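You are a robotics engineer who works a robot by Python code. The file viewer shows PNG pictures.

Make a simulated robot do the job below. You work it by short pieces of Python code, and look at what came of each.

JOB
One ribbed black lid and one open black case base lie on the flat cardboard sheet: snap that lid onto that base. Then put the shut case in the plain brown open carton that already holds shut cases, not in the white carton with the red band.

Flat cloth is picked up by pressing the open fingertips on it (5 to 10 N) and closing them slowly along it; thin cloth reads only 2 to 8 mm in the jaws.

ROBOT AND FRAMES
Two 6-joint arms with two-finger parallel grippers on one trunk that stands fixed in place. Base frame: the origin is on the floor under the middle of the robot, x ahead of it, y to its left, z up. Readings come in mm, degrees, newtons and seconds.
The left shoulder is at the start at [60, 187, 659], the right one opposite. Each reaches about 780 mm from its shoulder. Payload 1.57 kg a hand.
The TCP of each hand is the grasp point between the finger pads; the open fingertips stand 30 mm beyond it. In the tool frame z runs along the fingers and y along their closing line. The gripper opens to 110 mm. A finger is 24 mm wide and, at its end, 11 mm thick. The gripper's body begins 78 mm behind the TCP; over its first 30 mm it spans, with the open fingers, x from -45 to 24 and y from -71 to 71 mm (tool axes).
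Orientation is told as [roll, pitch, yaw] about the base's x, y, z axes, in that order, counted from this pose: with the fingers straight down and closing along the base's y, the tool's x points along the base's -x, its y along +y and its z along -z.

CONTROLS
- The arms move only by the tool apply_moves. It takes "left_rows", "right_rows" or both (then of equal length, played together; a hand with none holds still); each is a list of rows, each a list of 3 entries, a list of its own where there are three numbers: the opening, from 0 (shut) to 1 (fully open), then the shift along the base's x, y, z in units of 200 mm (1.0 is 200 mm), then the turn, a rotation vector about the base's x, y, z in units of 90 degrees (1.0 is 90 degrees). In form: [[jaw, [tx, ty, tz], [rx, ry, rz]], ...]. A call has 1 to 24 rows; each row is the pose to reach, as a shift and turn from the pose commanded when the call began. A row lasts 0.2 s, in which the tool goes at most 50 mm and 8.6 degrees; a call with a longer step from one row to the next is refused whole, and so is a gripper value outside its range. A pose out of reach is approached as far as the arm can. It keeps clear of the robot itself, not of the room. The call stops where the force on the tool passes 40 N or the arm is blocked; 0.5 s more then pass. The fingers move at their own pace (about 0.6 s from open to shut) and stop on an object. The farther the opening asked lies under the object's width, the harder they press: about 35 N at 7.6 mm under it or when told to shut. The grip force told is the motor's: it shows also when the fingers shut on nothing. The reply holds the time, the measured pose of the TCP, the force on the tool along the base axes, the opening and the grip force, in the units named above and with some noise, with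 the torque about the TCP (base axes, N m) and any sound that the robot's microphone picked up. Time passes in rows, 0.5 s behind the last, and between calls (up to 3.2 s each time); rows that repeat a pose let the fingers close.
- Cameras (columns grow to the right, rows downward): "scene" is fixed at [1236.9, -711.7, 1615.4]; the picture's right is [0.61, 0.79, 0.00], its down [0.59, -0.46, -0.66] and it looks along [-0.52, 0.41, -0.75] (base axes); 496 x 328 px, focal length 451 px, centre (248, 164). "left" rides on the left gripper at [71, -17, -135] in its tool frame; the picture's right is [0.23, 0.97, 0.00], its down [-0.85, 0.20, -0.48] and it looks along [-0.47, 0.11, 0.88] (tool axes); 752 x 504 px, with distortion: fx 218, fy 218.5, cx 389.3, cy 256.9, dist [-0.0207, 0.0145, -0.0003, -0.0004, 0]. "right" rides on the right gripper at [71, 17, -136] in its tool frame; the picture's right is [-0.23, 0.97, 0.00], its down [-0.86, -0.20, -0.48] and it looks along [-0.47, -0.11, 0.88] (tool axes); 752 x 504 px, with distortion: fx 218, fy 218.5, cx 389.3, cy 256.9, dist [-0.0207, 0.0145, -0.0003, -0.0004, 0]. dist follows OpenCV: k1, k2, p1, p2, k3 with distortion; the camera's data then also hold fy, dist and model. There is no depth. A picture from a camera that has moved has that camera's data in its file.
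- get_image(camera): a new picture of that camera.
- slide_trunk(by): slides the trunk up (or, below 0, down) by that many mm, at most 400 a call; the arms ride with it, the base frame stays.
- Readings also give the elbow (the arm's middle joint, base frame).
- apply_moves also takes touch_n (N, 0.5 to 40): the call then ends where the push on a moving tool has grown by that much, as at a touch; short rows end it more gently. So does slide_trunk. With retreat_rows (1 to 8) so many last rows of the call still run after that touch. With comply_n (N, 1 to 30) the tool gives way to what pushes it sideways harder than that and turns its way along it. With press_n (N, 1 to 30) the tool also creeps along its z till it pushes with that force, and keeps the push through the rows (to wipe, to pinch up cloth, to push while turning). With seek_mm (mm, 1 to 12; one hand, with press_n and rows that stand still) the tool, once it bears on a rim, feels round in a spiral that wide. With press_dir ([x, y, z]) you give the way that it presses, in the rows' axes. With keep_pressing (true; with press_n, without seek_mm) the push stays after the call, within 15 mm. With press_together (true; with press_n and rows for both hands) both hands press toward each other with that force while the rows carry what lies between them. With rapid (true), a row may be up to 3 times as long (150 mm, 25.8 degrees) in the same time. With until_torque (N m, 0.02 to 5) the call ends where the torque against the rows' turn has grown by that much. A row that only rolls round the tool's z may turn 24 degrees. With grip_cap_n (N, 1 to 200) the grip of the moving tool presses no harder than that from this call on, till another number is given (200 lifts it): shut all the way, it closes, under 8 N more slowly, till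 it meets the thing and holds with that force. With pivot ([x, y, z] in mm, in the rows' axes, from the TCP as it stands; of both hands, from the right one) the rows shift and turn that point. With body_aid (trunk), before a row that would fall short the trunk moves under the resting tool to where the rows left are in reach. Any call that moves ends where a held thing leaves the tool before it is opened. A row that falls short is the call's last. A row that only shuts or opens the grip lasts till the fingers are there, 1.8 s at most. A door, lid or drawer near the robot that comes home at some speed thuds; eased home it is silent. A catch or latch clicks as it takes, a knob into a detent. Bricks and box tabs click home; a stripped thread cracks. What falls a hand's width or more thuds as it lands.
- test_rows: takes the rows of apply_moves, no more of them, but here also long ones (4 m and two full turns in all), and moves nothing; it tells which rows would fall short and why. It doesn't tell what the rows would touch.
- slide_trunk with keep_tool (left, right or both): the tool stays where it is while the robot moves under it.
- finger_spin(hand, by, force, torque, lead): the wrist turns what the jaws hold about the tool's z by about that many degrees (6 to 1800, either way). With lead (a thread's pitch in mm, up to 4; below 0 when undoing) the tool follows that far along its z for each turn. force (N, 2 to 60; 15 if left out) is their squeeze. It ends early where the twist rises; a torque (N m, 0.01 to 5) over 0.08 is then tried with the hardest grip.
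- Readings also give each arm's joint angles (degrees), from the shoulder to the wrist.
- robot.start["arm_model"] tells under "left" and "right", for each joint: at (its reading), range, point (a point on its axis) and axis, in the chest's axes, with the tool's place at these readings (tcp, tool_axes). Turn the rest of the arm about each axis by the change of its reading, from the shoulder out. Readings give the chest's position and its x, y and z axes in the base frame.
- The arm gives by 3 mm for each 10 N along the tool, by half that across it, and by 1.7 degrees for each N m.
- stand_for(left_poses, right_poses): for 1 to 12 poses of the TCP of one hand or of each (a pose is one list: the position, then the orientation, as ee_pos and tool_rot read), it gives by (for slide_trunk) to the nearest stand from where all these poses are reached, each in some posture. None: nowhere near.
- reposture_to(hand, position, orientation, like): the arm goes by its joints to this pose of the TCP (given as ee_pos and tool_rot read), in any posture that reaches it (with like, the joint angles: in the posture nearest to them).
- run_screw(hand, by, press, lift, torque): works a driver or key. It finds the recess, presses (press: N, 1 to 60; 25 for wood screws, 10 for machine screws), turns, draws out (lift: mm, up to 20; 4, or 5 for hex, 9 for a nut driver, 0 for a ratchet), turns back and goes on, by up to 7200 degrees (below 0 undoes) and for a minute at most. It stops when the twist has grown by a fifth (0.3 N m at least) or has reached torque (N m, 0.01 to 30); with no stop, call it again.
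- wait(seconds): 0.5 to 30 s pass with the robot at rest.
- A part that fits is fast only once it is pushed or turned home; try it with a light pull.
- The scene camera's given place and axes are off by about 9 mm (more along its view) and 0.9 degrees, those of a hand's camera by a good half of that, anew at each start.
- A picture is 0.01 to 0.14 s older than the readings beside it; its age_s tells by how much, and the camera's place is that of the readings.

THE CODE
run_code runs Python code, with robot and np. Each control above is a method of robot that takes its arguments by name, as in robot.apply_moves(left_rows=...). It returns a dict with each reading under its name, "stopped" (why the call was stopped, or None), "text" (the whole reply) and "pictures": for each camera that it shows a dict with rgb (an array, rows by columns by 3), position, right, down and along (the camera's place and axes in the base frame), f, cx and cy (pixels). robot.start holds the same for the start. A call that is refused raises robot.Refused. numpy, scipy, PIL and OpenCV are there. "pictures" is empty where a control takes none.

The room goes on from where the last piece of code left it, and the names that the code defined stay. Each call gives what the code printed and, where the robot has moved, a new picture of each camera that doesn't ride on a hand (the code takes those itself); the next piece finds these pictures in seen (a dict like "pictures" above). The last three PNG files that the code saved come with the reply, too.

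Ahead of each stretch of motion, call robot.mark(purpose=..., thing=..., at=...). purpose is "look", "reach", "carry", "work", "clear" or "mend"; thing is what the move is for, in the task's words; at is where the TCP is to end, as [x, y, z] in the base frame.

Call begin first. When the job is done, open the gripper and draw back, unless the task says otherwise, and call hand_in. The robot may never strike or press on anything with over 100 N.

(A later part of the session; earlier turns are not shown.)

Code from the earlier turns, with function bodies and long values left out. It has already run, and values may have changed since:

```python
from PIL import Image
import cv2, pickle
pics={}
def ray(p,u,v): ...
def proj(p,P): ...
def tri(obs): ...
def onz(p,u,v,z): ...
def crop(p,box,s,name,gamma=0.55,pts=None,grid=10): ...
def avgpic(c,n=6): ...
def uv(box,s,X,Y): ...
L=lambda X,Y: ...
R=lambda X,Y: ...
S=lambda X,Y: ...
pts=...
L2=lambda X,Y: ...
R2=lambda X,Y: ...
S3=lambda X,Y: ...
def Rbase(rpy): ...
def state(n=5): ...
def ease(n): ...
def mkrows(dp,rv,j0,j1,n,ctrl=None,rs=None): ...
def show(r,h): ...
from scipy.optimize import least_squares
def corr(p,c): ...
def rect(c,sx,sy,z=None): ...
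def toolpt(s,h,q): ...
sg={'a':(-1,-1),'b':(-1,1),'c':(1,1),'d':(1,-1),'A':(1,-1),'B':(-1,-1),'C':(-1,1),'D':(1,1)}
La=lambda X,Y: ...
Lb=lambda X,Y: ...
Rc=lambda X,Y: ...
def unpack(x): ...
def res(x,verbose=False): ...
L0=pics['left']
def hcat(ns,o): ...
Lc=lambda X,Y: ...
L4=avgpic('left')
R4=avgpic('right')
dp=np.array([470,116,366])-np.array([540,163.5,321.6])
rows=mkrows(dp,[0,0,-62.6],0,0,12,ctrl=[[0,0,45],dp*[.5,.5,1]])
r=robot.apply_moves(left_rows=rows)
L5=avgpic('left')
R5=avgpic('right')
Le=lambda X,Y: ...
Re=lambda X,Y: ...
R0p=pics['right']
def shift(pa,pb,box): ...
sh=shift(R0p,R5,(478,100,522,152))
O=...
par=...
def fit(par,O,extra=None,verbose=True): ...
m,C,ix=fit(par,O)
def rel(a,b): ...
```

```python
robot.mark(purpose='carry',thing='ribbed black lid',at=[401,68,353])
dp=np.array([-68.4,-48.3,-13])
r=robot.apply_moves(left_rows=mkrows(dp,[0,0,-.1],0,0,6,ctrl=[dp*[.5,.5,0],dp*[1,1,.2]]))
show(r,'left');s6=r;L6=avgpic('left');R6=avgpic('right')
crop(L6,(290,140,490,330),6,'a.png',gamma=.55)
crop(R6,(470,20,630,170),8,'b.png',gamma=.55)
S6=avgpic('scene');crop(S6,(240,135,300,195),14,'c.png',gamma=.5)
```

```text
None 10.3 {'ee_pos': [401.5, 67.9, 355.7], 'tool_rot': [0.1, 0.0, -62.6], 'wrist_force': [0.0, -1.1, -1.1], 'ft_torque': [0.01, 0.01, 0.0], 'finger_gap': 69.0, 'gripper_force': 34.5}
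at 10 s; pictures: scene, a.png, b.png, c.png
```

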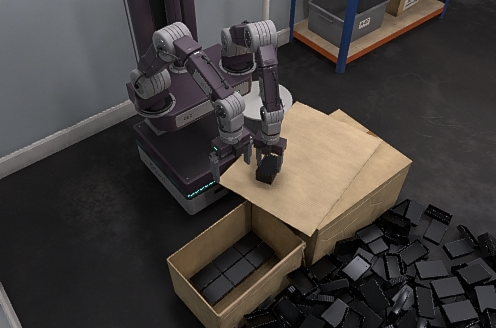

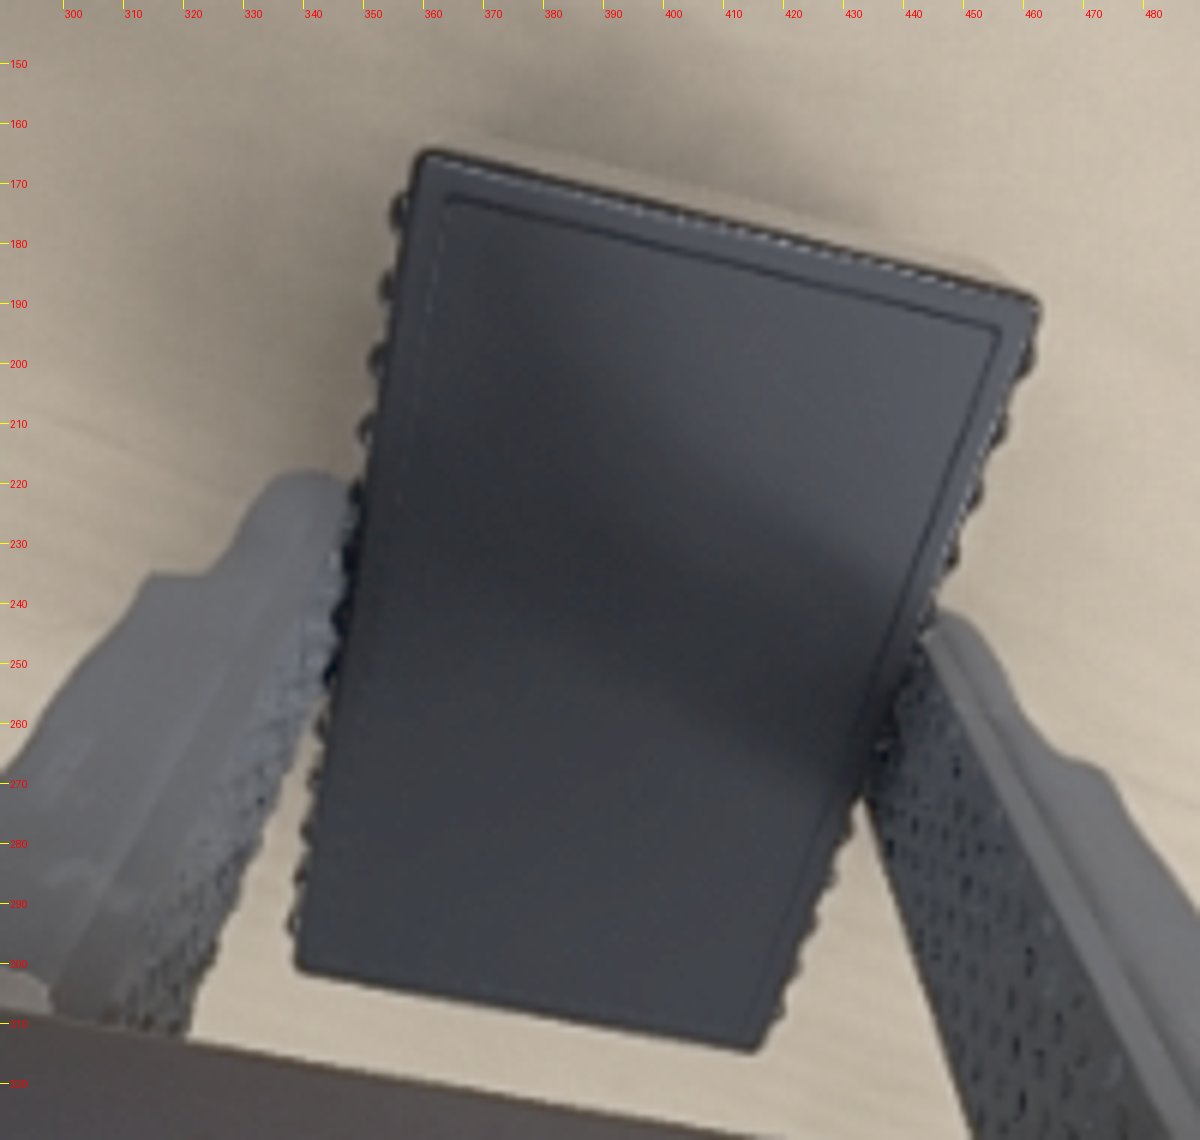

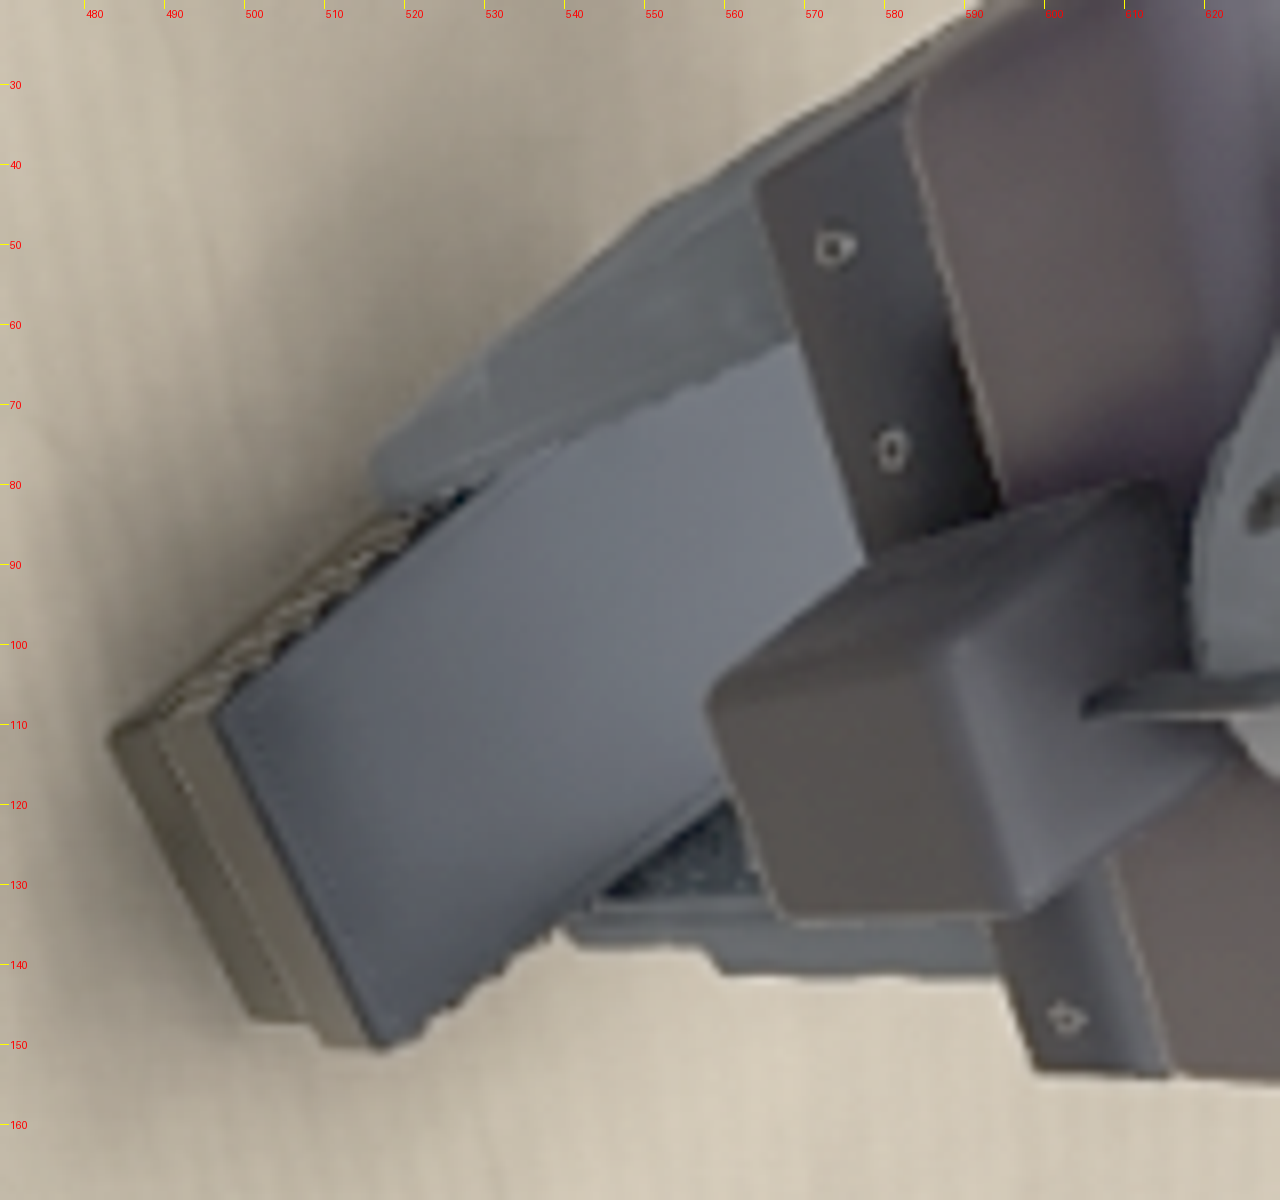

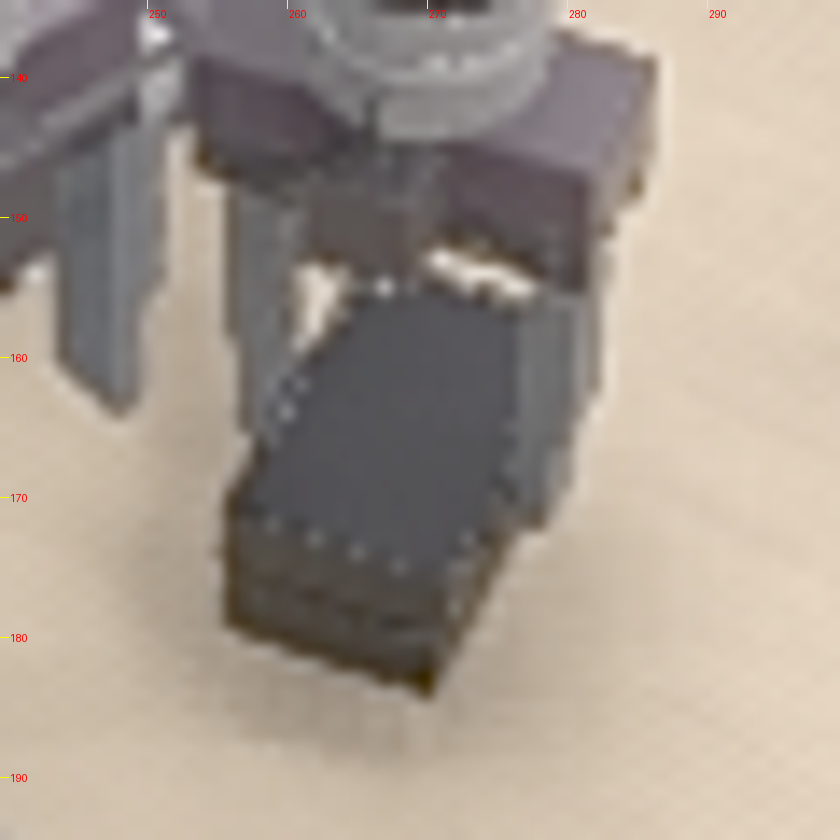

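```python
Rf=lambda X,Y:(R6,*uv((470,20),8,X,Y))
# image shift of the right camera, from the static sheet corner
def shift2(pa,pb,box):
    x0,y0,x1,y1=box
    f=lambda p:cv2.GaussianBlur(p['rgb'][y0:y1,x0:x1].astype(np.float32).mean(2),(0,0),.8)
    W=np.eye(2,3,dtype=np.float32)
    _,W=cv2.findTransformECC(f(pa),f(pb),W,cv2.MOTION_TRANSLATION,(3,200,1e-6),None,1)
    return W[:,2]
sh5=shift2(R0p,R5,(380,35,430,100));sh6=shift2(R0p,R6,(380,35,430,100));print(sh5,sh6)
O6=list(O)
for k in 'ABCD': O6.append(('R6','r',(R6,pts[k][1][1]+sh6[0],pts[k][1][2]+sh6[1]),'base',k))
O6+=[('R6','r',Rf(211,712),'lid6','d'),('R6','r',Rf(383,1056),'lid6','c'),('R6','r',Rf(322,1046),'lid6','c_'),('R6','r',Rf(156,722),'lid6','d_'),('R6','r',Rf(105,738),'base','A_'),('R6','r',Rf(252,1023),'base','D_')]
par=dict(m);par['R6']=np.zeros(6);par['lid6']=[401,68,350,-62.8]
m,C,ix=fit(par,O6,extra=lambda m:[(m['lid6'][2]-m['lid5'][2]+12)/.8,(m['lid6'][3]-m['lid5'][3])/.15])
print(rel('base','lid6'),rel('lid6','lid5'))
print(L6['position']-L5['position'])
def ortho(p,z,xr,yr,s=2):
    xs=np.arange(xr[0],xr[1],1/s);ys=np.arange(yr[0],yr[1],1/s)
    Y,X=np.meshgrid(ys,xs)
    Pn=np.stack([X.ravel(),Y.ravel(),np.full(X.size,z)],1)-p['position']
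    x=Pn@p['right'];y=Pn@p['down'];w=Pn@p['along'];w=np.where(w>1,w,1e-3);x=x/w;y=y/w
    if 'dist' in p:
        k1,k2,p1,p2,_=p['dist'];r2=np.minimum(x*x+y*y,100);g=1+k1*r2+k2*r2*r2
        x,y=x*g+2*p1*x*y+p2*(r2+2*x*x),y*g+p1*(r2+2*y*y)+2*p2*x*y
    U=np.clip(x*p['f']+p['cx'],-10,2000).reshape(X.shape).astype(np.float32);V=np.clip(y*p.get('fy',p['f'])+p['cy'],-10,2000).reshape(X.shape).astype(np.float32)
    return cv2.remap(p['rgb'],U,V,cv2.INTER_CUBIC)
zs=m['base'][2]-m['bd'][2]
a=ortho(corr(L5,m['l']+m['L5']),zs,(230,620),(-140,220));b=ortho(corr(L6,m['l']),zs,(230,620),(-140,220))
Image.fromarray(np.hstack([a,b])).save('a.png')
```

```text
[-0.   -0.21] [-0.02 -0.25]
L0 lid a [-0.1  -0.79]
R0 base A [ 0.75 -0.02]
R5 base A [ 0.77 -0.27]
L0 base B [ 0.09 -0.53]
L0 base C [0.51 0.07]
L1 lid b [-0.63  0.32]
L1 base D_ [-0.75  0.01]
L5 base C [-1.76  0.04]
L5 base A [ 0.65 -0.03]
R5 lid5 d [-0.58  0.8 ]
R6 base A [ 0.75 -0.04]
(array([ -0.67,  -0.13, -26.29,  -0.14]), array([0.42, 0.56, 0.93, 0.2 ])) (array([-67.79, -48.28, -11.83,   0.02]), array([0.6 , 0.73, 0.81, 0.15]))
[-69.2 -48.2 -12.2]
at 10 s; pictures: a.png
```

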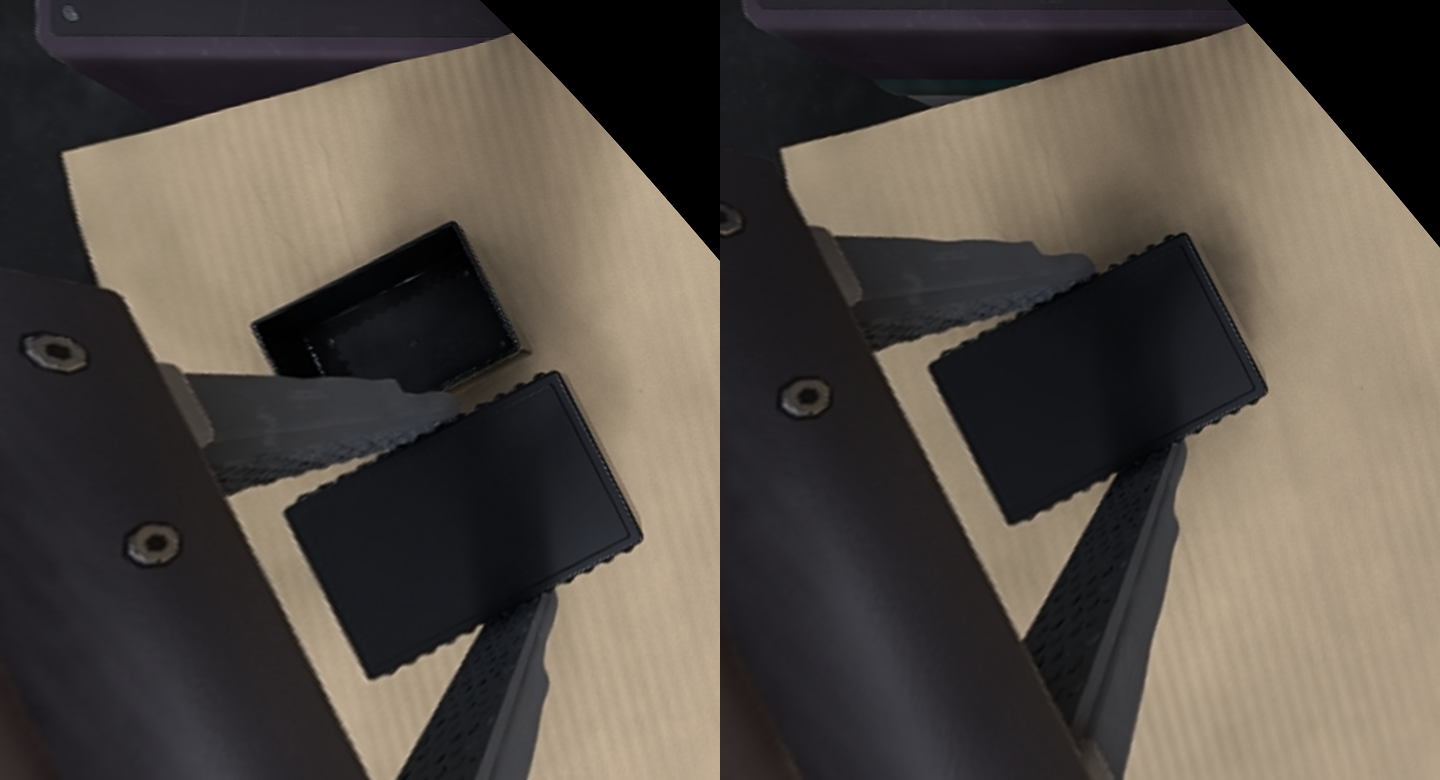

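```python
robot.mark(purpose='carry',thing='ribbed black lid',at=[401,68,335])
rows=[[0,[-.5/200,-.1/200,-2*(i+1)/200],[0,0,0]] for i in range(13)]
r=robot.apply_moves(left_rows=rows,touch_n=4)
print(r['text']);s7=r;L7=avgpic('left');R7=avgpic('right')
crop(L7,(290,140,490,330),6,'a.png',gamma=.55)
crop(R7,(470,20,630,170),8,'b.png',gamma=.55)
```

```text
time: 13.1
left_ee_pos: [399.6, 67.6, 335.3]
left_tool_rot: [0.1, 0.0, -62.6]
left_wrist_force: [-0.2, -0.3, 0.0]
left_ft_torque: [0.02, 0.02, -0.03]
left_finger_gap: 69.0
left_gripper_force: 34.7
left_joint angles: [-19.4, 52.5, 0.0, 108.7, -0.1, 18.6, -43.0]
left_elbow: [292.7, 105.9, 808.3]
right_ee_pos: [469.3, -153.0, 553.5]
right_tool_rot: [0.0, 0.1, 0.0]
right_wrist_force: [0.7, 0.7, 0.3]
right_ft_torque: [0.01, -0.02, -0.01]
right_finger_gap: 109.9
right_gripper_force: 0.0
right_joint angles: [-4.9, 30.3, 0.0, 88.2, 0.0, 61.5, 4.9]
right_elbow: [232.6, -173.2, 889.2]
left joints allow a turn about the tool's z of: [130.0, -210.0]
trunk travel left (down, up): [-187.0, 803.0]
chest position: [0.2, 0.7, 658.5]
chest axes: [[1.0, 0.0, -0.0016], [0.0, 1.0, 0.0003], [0.0016, -0.0003, 1.0]]
stopped in row 12 (left hand): the force on the tool changed by as much as was asked; the commanded pose now lies on the row's line, as far along as the tool got
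at 13 s; pictures: scene, a.png, b.png
```

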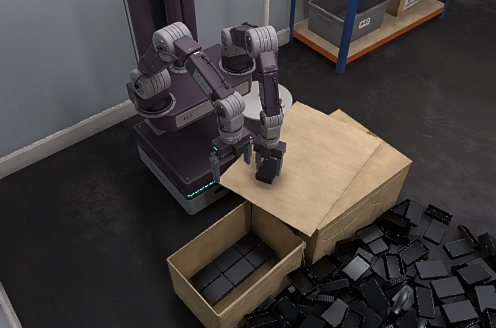

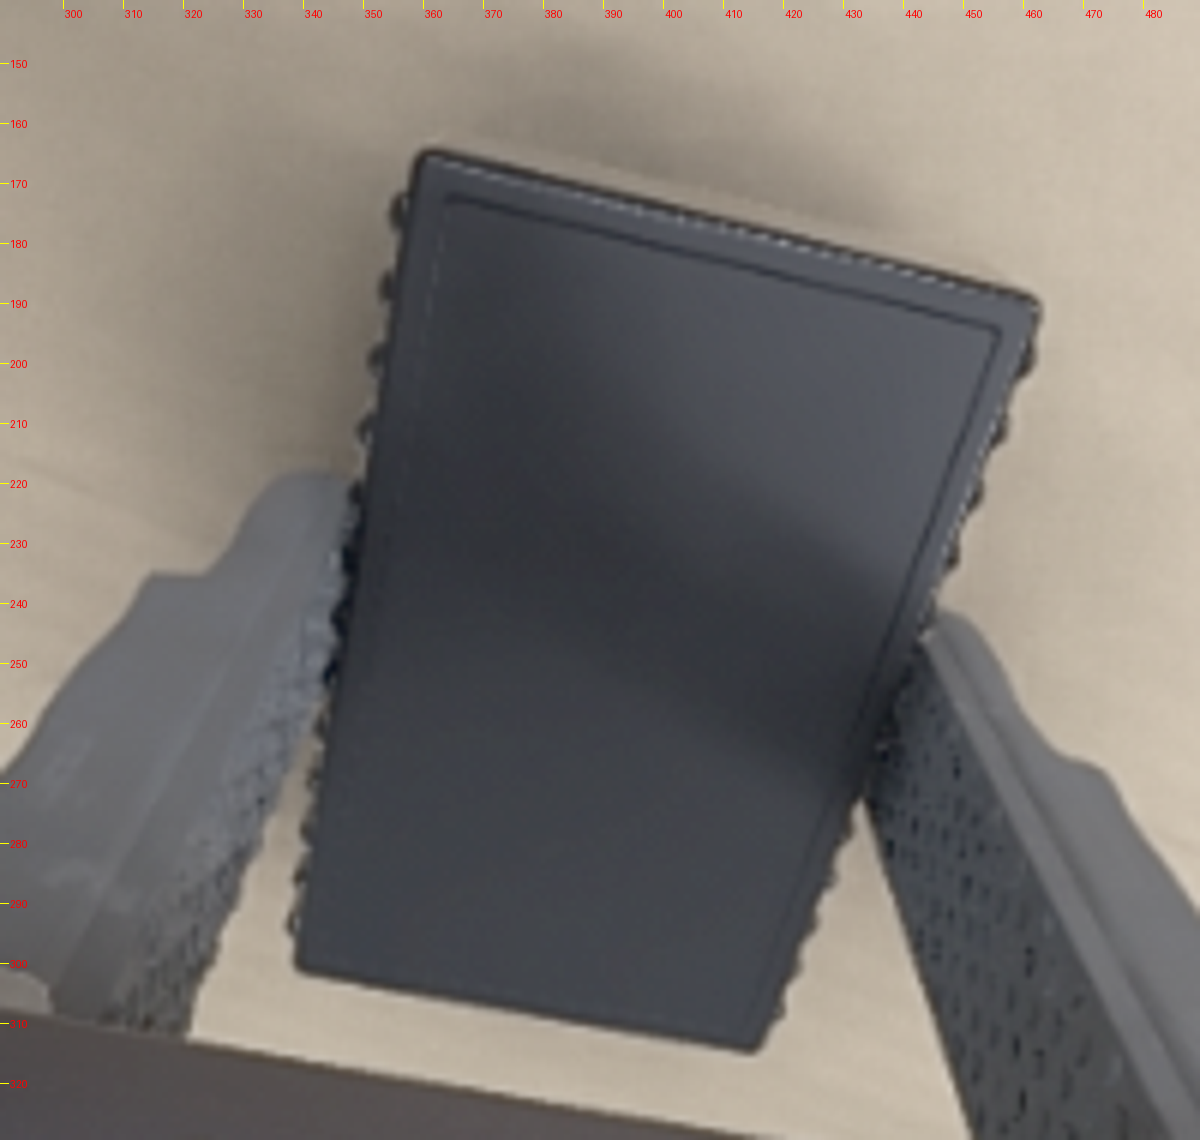

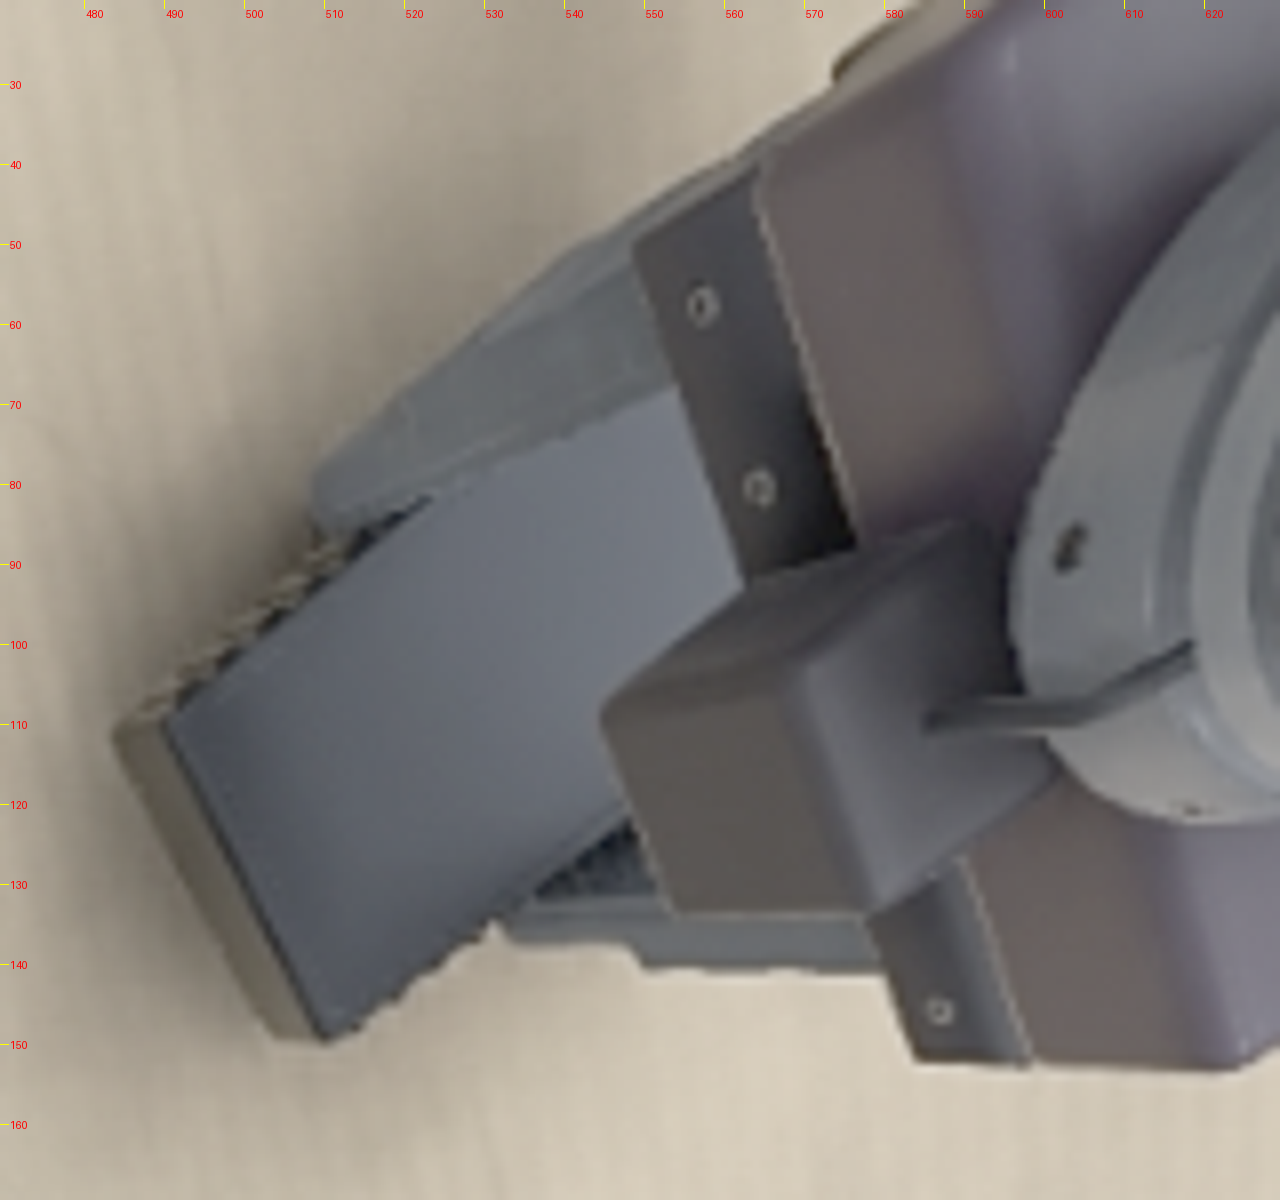

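```python
robot.mark(purpose='work',thing='ribbed black lid',at=[400,68,330])
r=robot.apply_moves(left_rows=[[0,[0,0,0],[0,0,0]]]*6,press_n=30)
print(r['text']);s8=r;L8=avgpic('left');R8=avgpic('right')
crop(L8,(290,140,490,330),6,'a.png',gamma=.55)
crop(R8,(470,20,630,170),8,'b.png',gamma=.55)
```

```text
time: 14.5
left_ee_pos: [401.1, 68.8, 331.2]
left_tool_rot: [0.1, 0.1, -62.5]
left_wrist_force: [-0.7, 1.0, 29.2]
left_mean force: [-1.52, 0.62, 20.31]
left_ft_torque: [0.11, 0.26, 0.06]
left_finger_gap: 69.0
left_gripper_force: 35.8
left_joint angles: [-19.4, 53.8, 0.0, 107.6, -0.2, 18.7, -43.0]
left_elbow: [298.1, 106.5, 800.8]
right_ee_pos: [469.1, -153.3, 554.6]
right_tool_rot: [0.1, 0.0, 0.0]
right_wrist_force: [0.0, 0.3, 0.9]
right_mean force: [0.1, 0.09, -0.02]
right_ft_torque: [0.03, 0.01, 0.04]
right_finger_gap: 109.9
right_gripper_force: 0.0
right_joint angles: [-4.9, 30.5, 0.0, 88.2, 0.0, 61.4, 4.9]
right_elbow: [230.4, -173.6, 886.8]
left joints allow a turn about the tool's z of: [130.0, -210.0]
trunk travel left (down, up): [-187.0, 803.0]
chest position: [-0.5, -0.9, 659.1]
chest axes: [[1.0, 0.0, 0.001], [0.0, 1.0, 0.0007], [-0.001, -0.0007, 1.0]]
heard: snap
at 15 s; pictures: scene, a.png, b.png
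```

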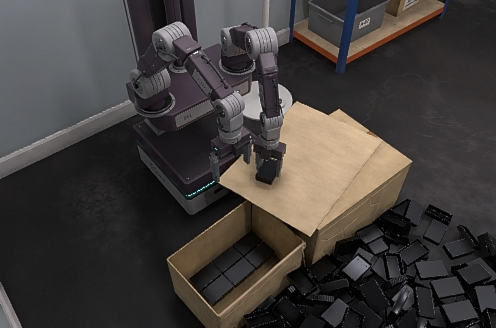

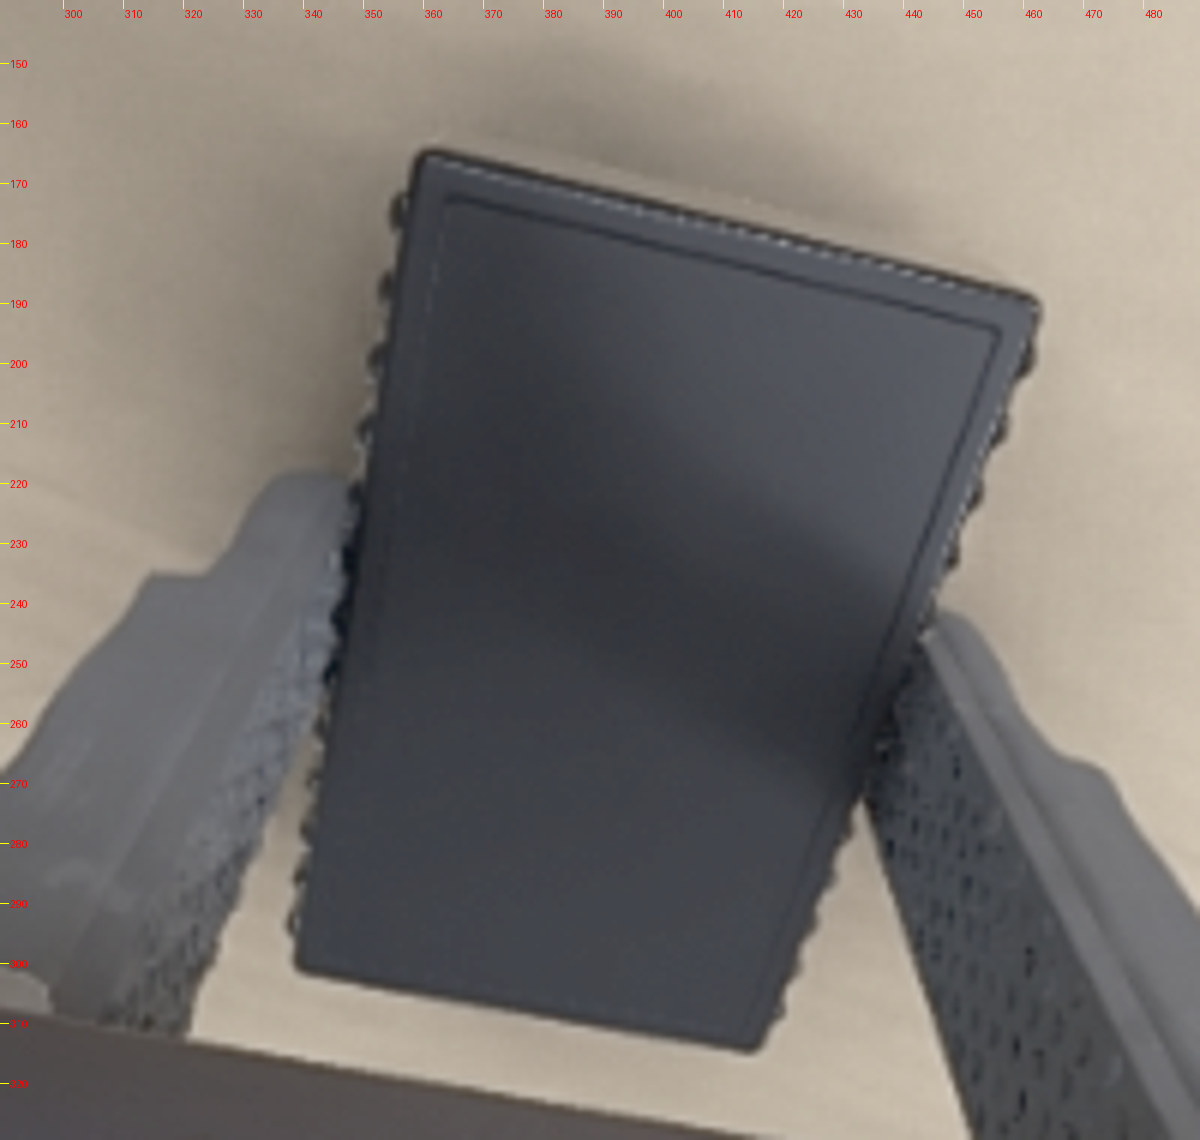

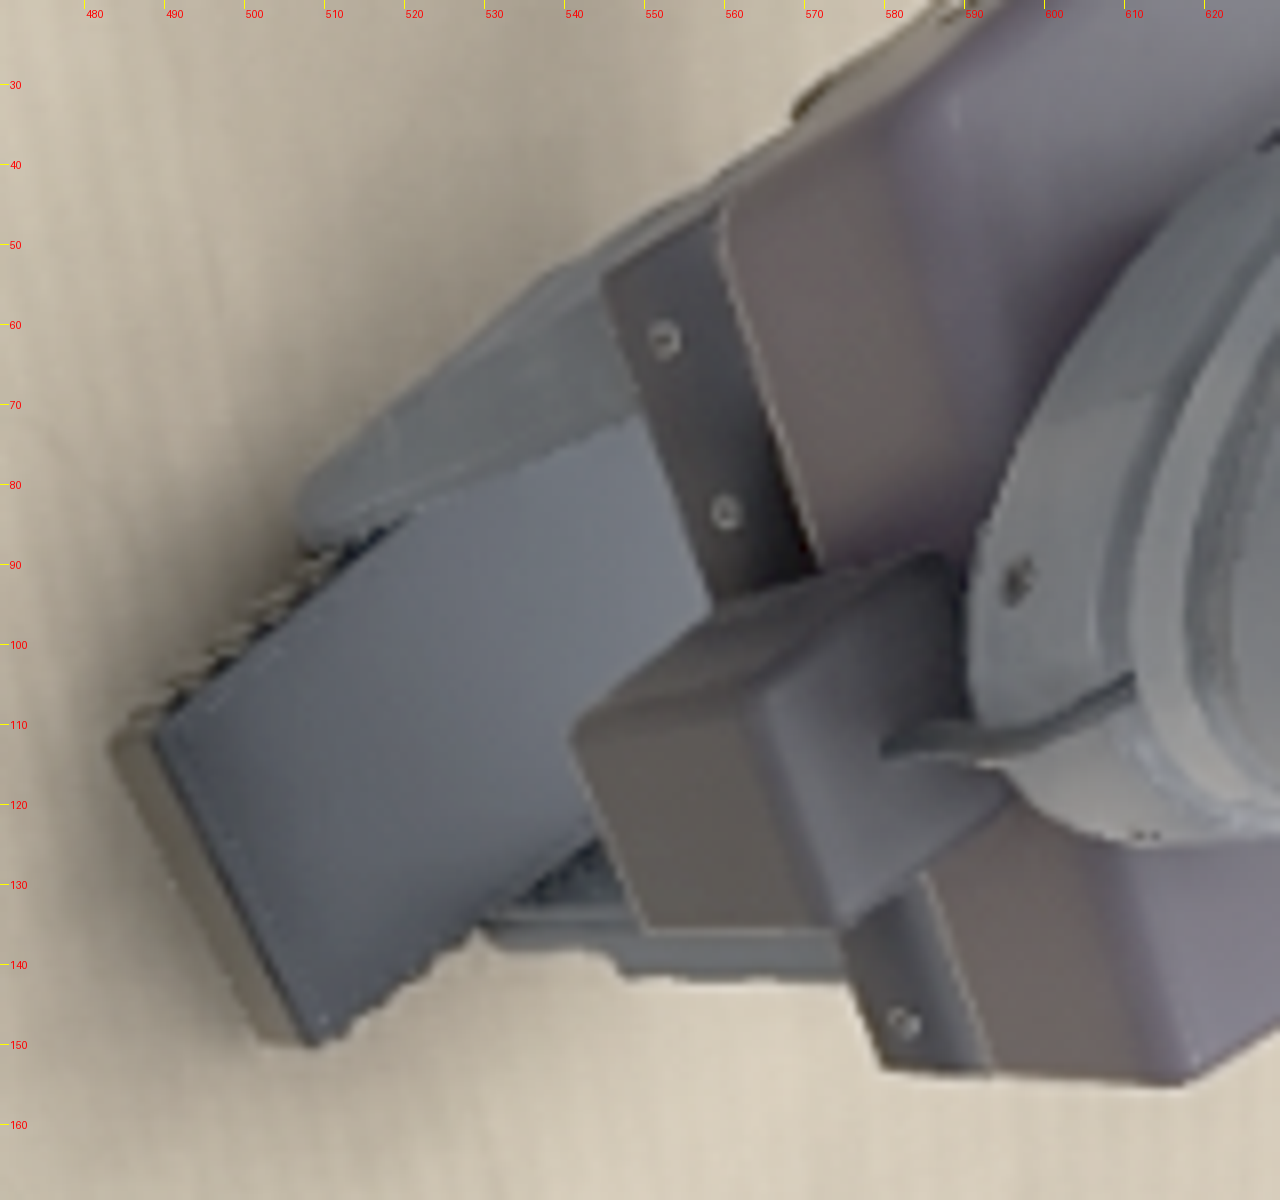

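```python
q=robot.get_image(camera='right')['pictures']['right'];print(shift2(R0p,q,(380,35,430,100)),shift2(R0p,R8,(380,35,430,100)),shift2(R0p,R7,(380,35,430,100)))
cL=corr(L0,m['l']+m['L0']);cR=corr(R0p,m['r']+m['R0']);cS=corr(pics['scene'],m['s'])
L2=lambda X,Y:(cL,X/2-.5,Y/2-.5);R2=lambda X,Y:(cR,X/2-.5,Y/2-.5);S3=lambda X,Y:(cS,X/3-.5,Y/3-.5)
print('sheet corner',tri([L2(481,76),R2(787,117),S3(657,543)]))
print('sheet corner 2',onz(cS,933/3-.5,709/3-.5,297))
print('carton -x -y',tri([L2(121,194),R2(509,403),S3(501,775)]))
print('carton +x -y',tri([L2(272,490),R2(630,606),S3(655,950)]))
print('carton +x +y',tri([R2(935,533),S3(915,728)]))
print('near rim',onz(cR,853/2,290/2,250))
print('case corner +x -y',tri([L2(434,358),R2(671,446),S3(640,912)]))
print('floor corner +x -y',tri([L2(420,428),R2(667,513)]))
crop(cR,(245,130,485,310),6,'a.png',gamma=.5)
crop(cS,(160,195,315,328),8,'b.png',gamma=.5)
crop(cL,(180,115,300,230),9,'c.png',gamma=.5)
```

```text
[0.15 0.38] [0.14 0.38] [-0.01 -0.17]
sheet corner (array([ 308.34, -107.35,  296.95]), [3.8, 3.4, 6.8])
sheet corner 2 [710.47  -1.48 297.  ]
carton -x -y (array([ 450.03, -426.24,  253.16]), [0.9, 0.9, 1.8])
carton +x -y (array([ 725.19, -408.85,  251.01]), [1.6, 1.4, 0.7])
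carton +x +y (array([697.91, -13.36, 251.  ]), [1.6, 1.6])
near rim [425.19 -73.21 250.  ]
case corner +x -y (array([ 592.92, -351.84,   40.82]), [2.6, 3.2, 5.3])
floor corner +x -y (array([ 716.47, -409.01,   18.05]), [3.9, 3.9])
at 15 s; pictures: a.png, b.png, c.png
```

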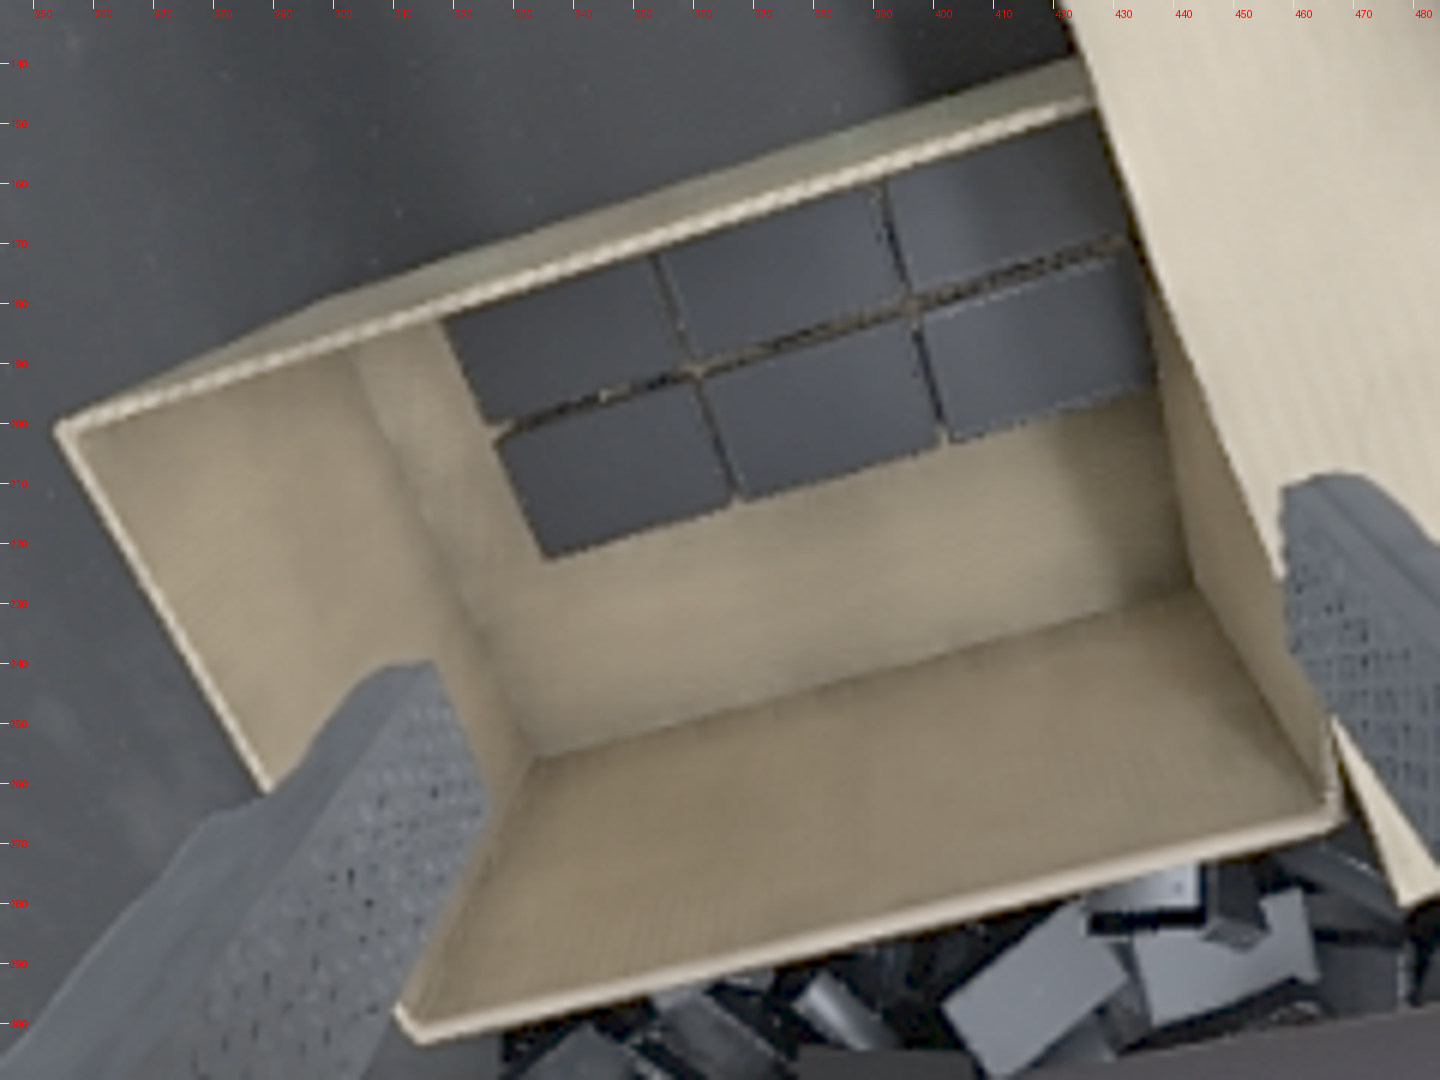

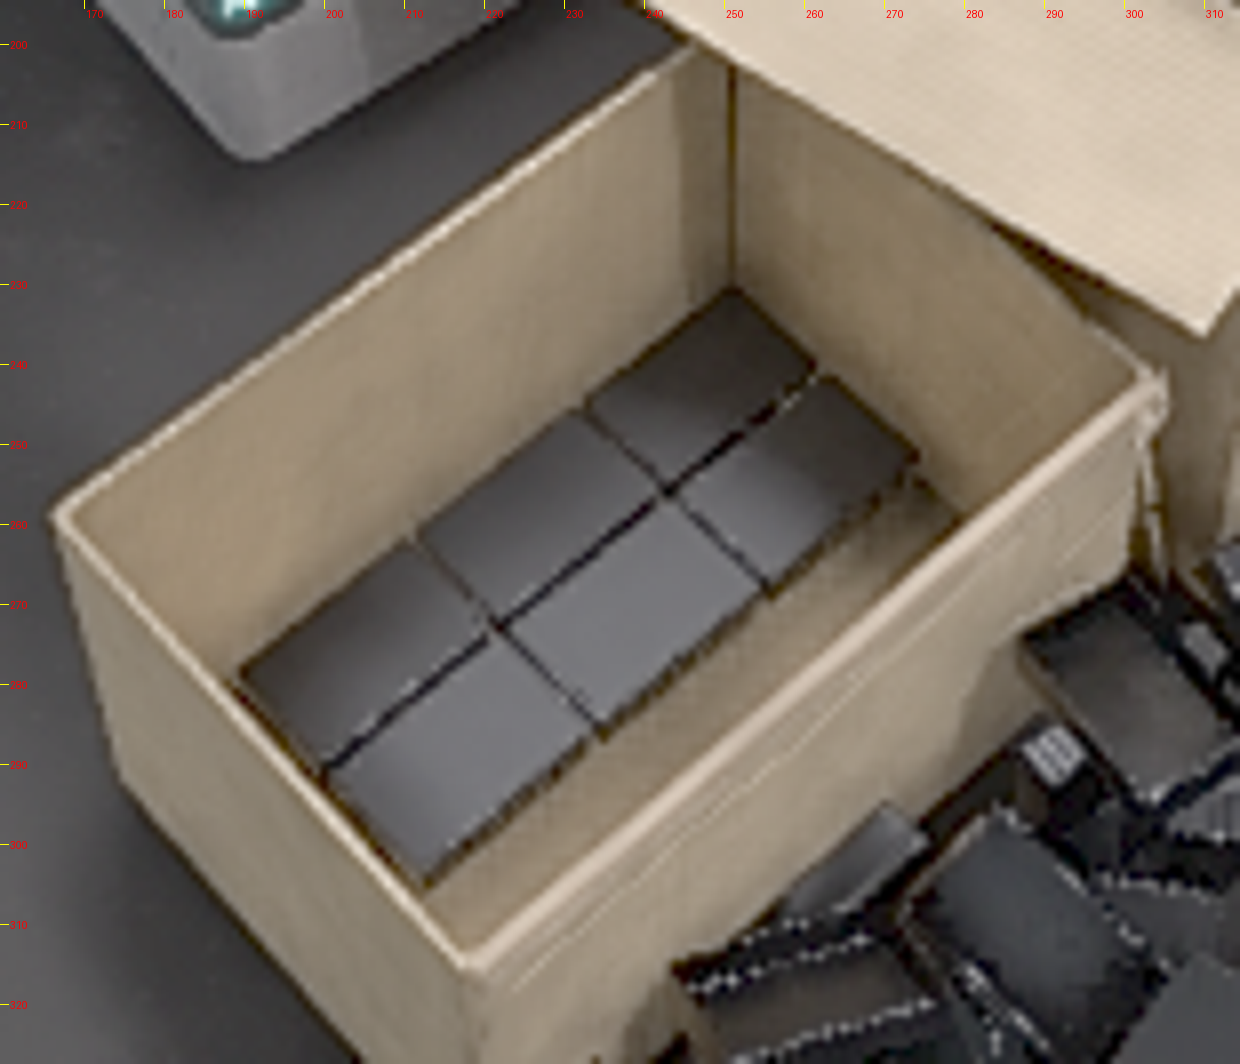

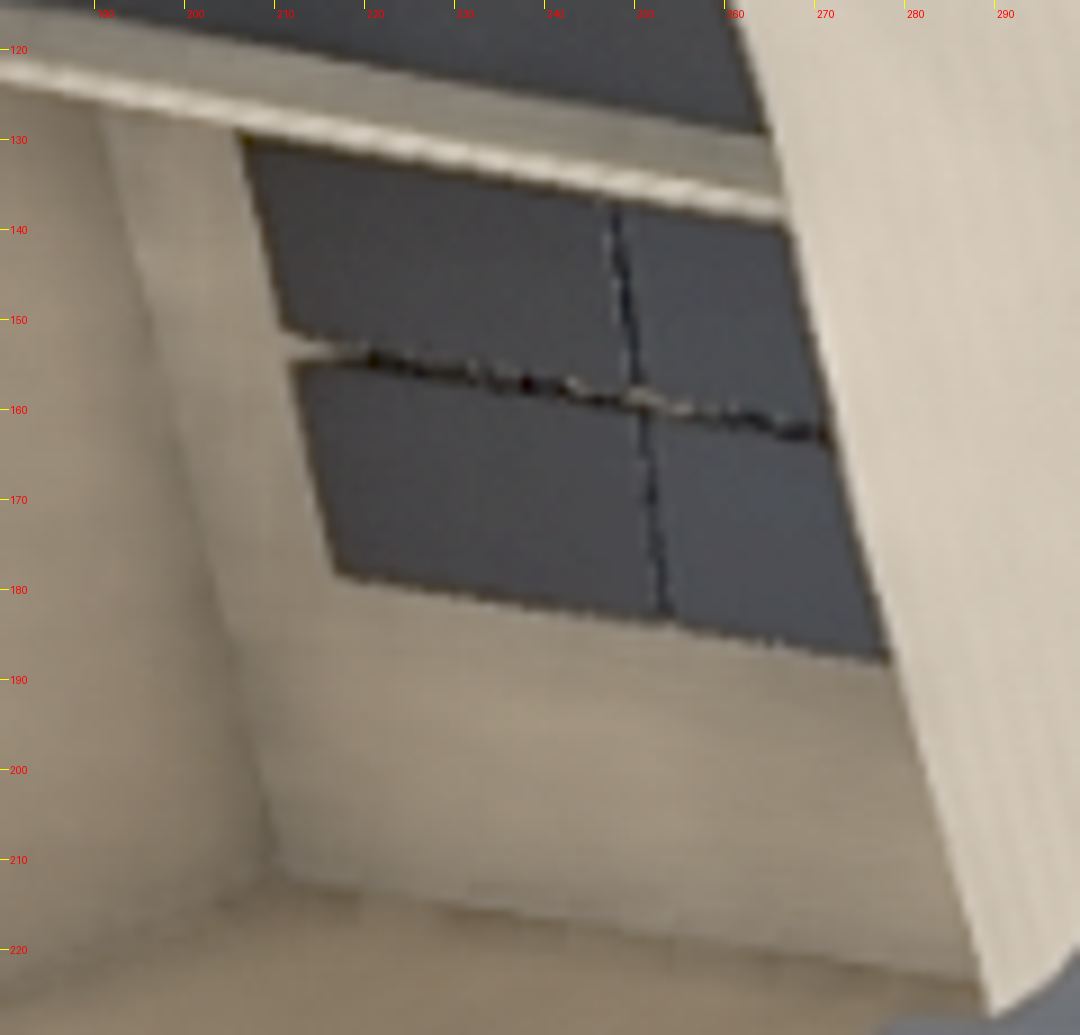

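```python
print('pole',onz(cS,263,96,20))
Rg=lambda X,Y:(cR,*uv((245,130),6,X,Y));Sg=lambda X,Y:(cS,*uv((160,195),8,X,Y));Lg=lambda X,Y:(cL,*uv((180,115),9,X,Y))
print(tri([Rg(695,374),Sg(497,630),Lg(640,400)]),tri([Rg(910,308),Sg(667,492)]),tri([Rg(735,505),Sg(597,728),Lg(665,622)]),tri([Rg(943,443),Sg(768,585)]))
robot.mark(purpose='clear',thing='ribbed black lid',at=[410,300,565])
rows=[[0,[0,0,4/200],[0,0,0]],[0,[0,0,8/200],[0,0,0]],[.85,[0,0,8/200],[0,0,0]]]
dp=np.array([10,232,234.])
for q in mkrows(dp,[0,0,0],.85,.85,13,ctrl=[[0,0,130],[4,90,225]]):
    q[1][2]+=8/200;rows.append(q)
t=robot.test_rows(left_rows=rows)['text'];print(t)
if 'every row' in t:
    r=robot.apply_moves(left_rows=rows)
    print(r['text']);s9=r;L9=avgpic('left');R9=avgpic('right');S9=avgpic('scene')
    crop(R9,(470,20,630,170),8,'b.png',gamma=.55)
    c=proj(L9,[401,68,320])[0].astype(int);print(c)
    boxL9=(c[0]-50,c[1]-45,c[0]+50,c[1]+45)
    crop(L9,boxL9,10,'a.png',gamma=.5)
    crop(S9,(240,140,300,195),14,'c.png',gamma=.5)
```

```text
pole [-216.92  572.35   20.  ]
(array([ 516.46, -250.69,   39.58]), [1.0, 1.4, 2.3]) (array([ 509.48, -140.41,   40.65]), [0.7, 0.7]) (array([ 585.35, -246.73,   40.21]), [1.5, 4.4, 2.9]) (array([ 578.24, -135.11,   38.17]), [3.3, 3.3])
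every row is in reach
time: 18.4
left_ee_pos: [412.5, 301.1, 560.4]
left_tool_rot: [-0.1, 0.1, -62.5]
left_wrist_force: [0.2, -1.0, 0.2]
left_ft_torque: [-0.05, 0.0, 0.03]
left_finger_gap: 92.9
left_gripper_force: 0.0
left_joint angles: [17.8, 22.1, 0.0, 100.3, 0.0, 57.6, -80.3]
left_elbow: [189.0, 230.9, 911.8]
right_ee_pos: [468.9, -152.6, 554.6]
right_tool_rot: [0.0, 0.1, 0.0]
right_wrist_force: [-0.2, 0.3, -0.6]
right_ft_torque: [0.02, -0.02, 0.01]
right_finger_gap: 109.9
right_gripper_force: 0.0
right_joint angles: [-4.9, 30.3, 0.0, 88.2, 0.0, 61.5, 4.9]
right_elbow: [231.3, -175.6, 889.0]
left joints allow a turn about the tool's z of: [90.0, -250.0]
trunk travel left (down, up): [-187.0, 803.0]
chest position: [0.5, -1.2, 659.2]
chest axes: [[1.0, 0.0, -0.0014], [0.0, 1.0, -0.0004], [0.0014, 0.0004, 1.0]]
[311 272]
at 18 s; pictures: scene, b.png, a.png, c.png
```

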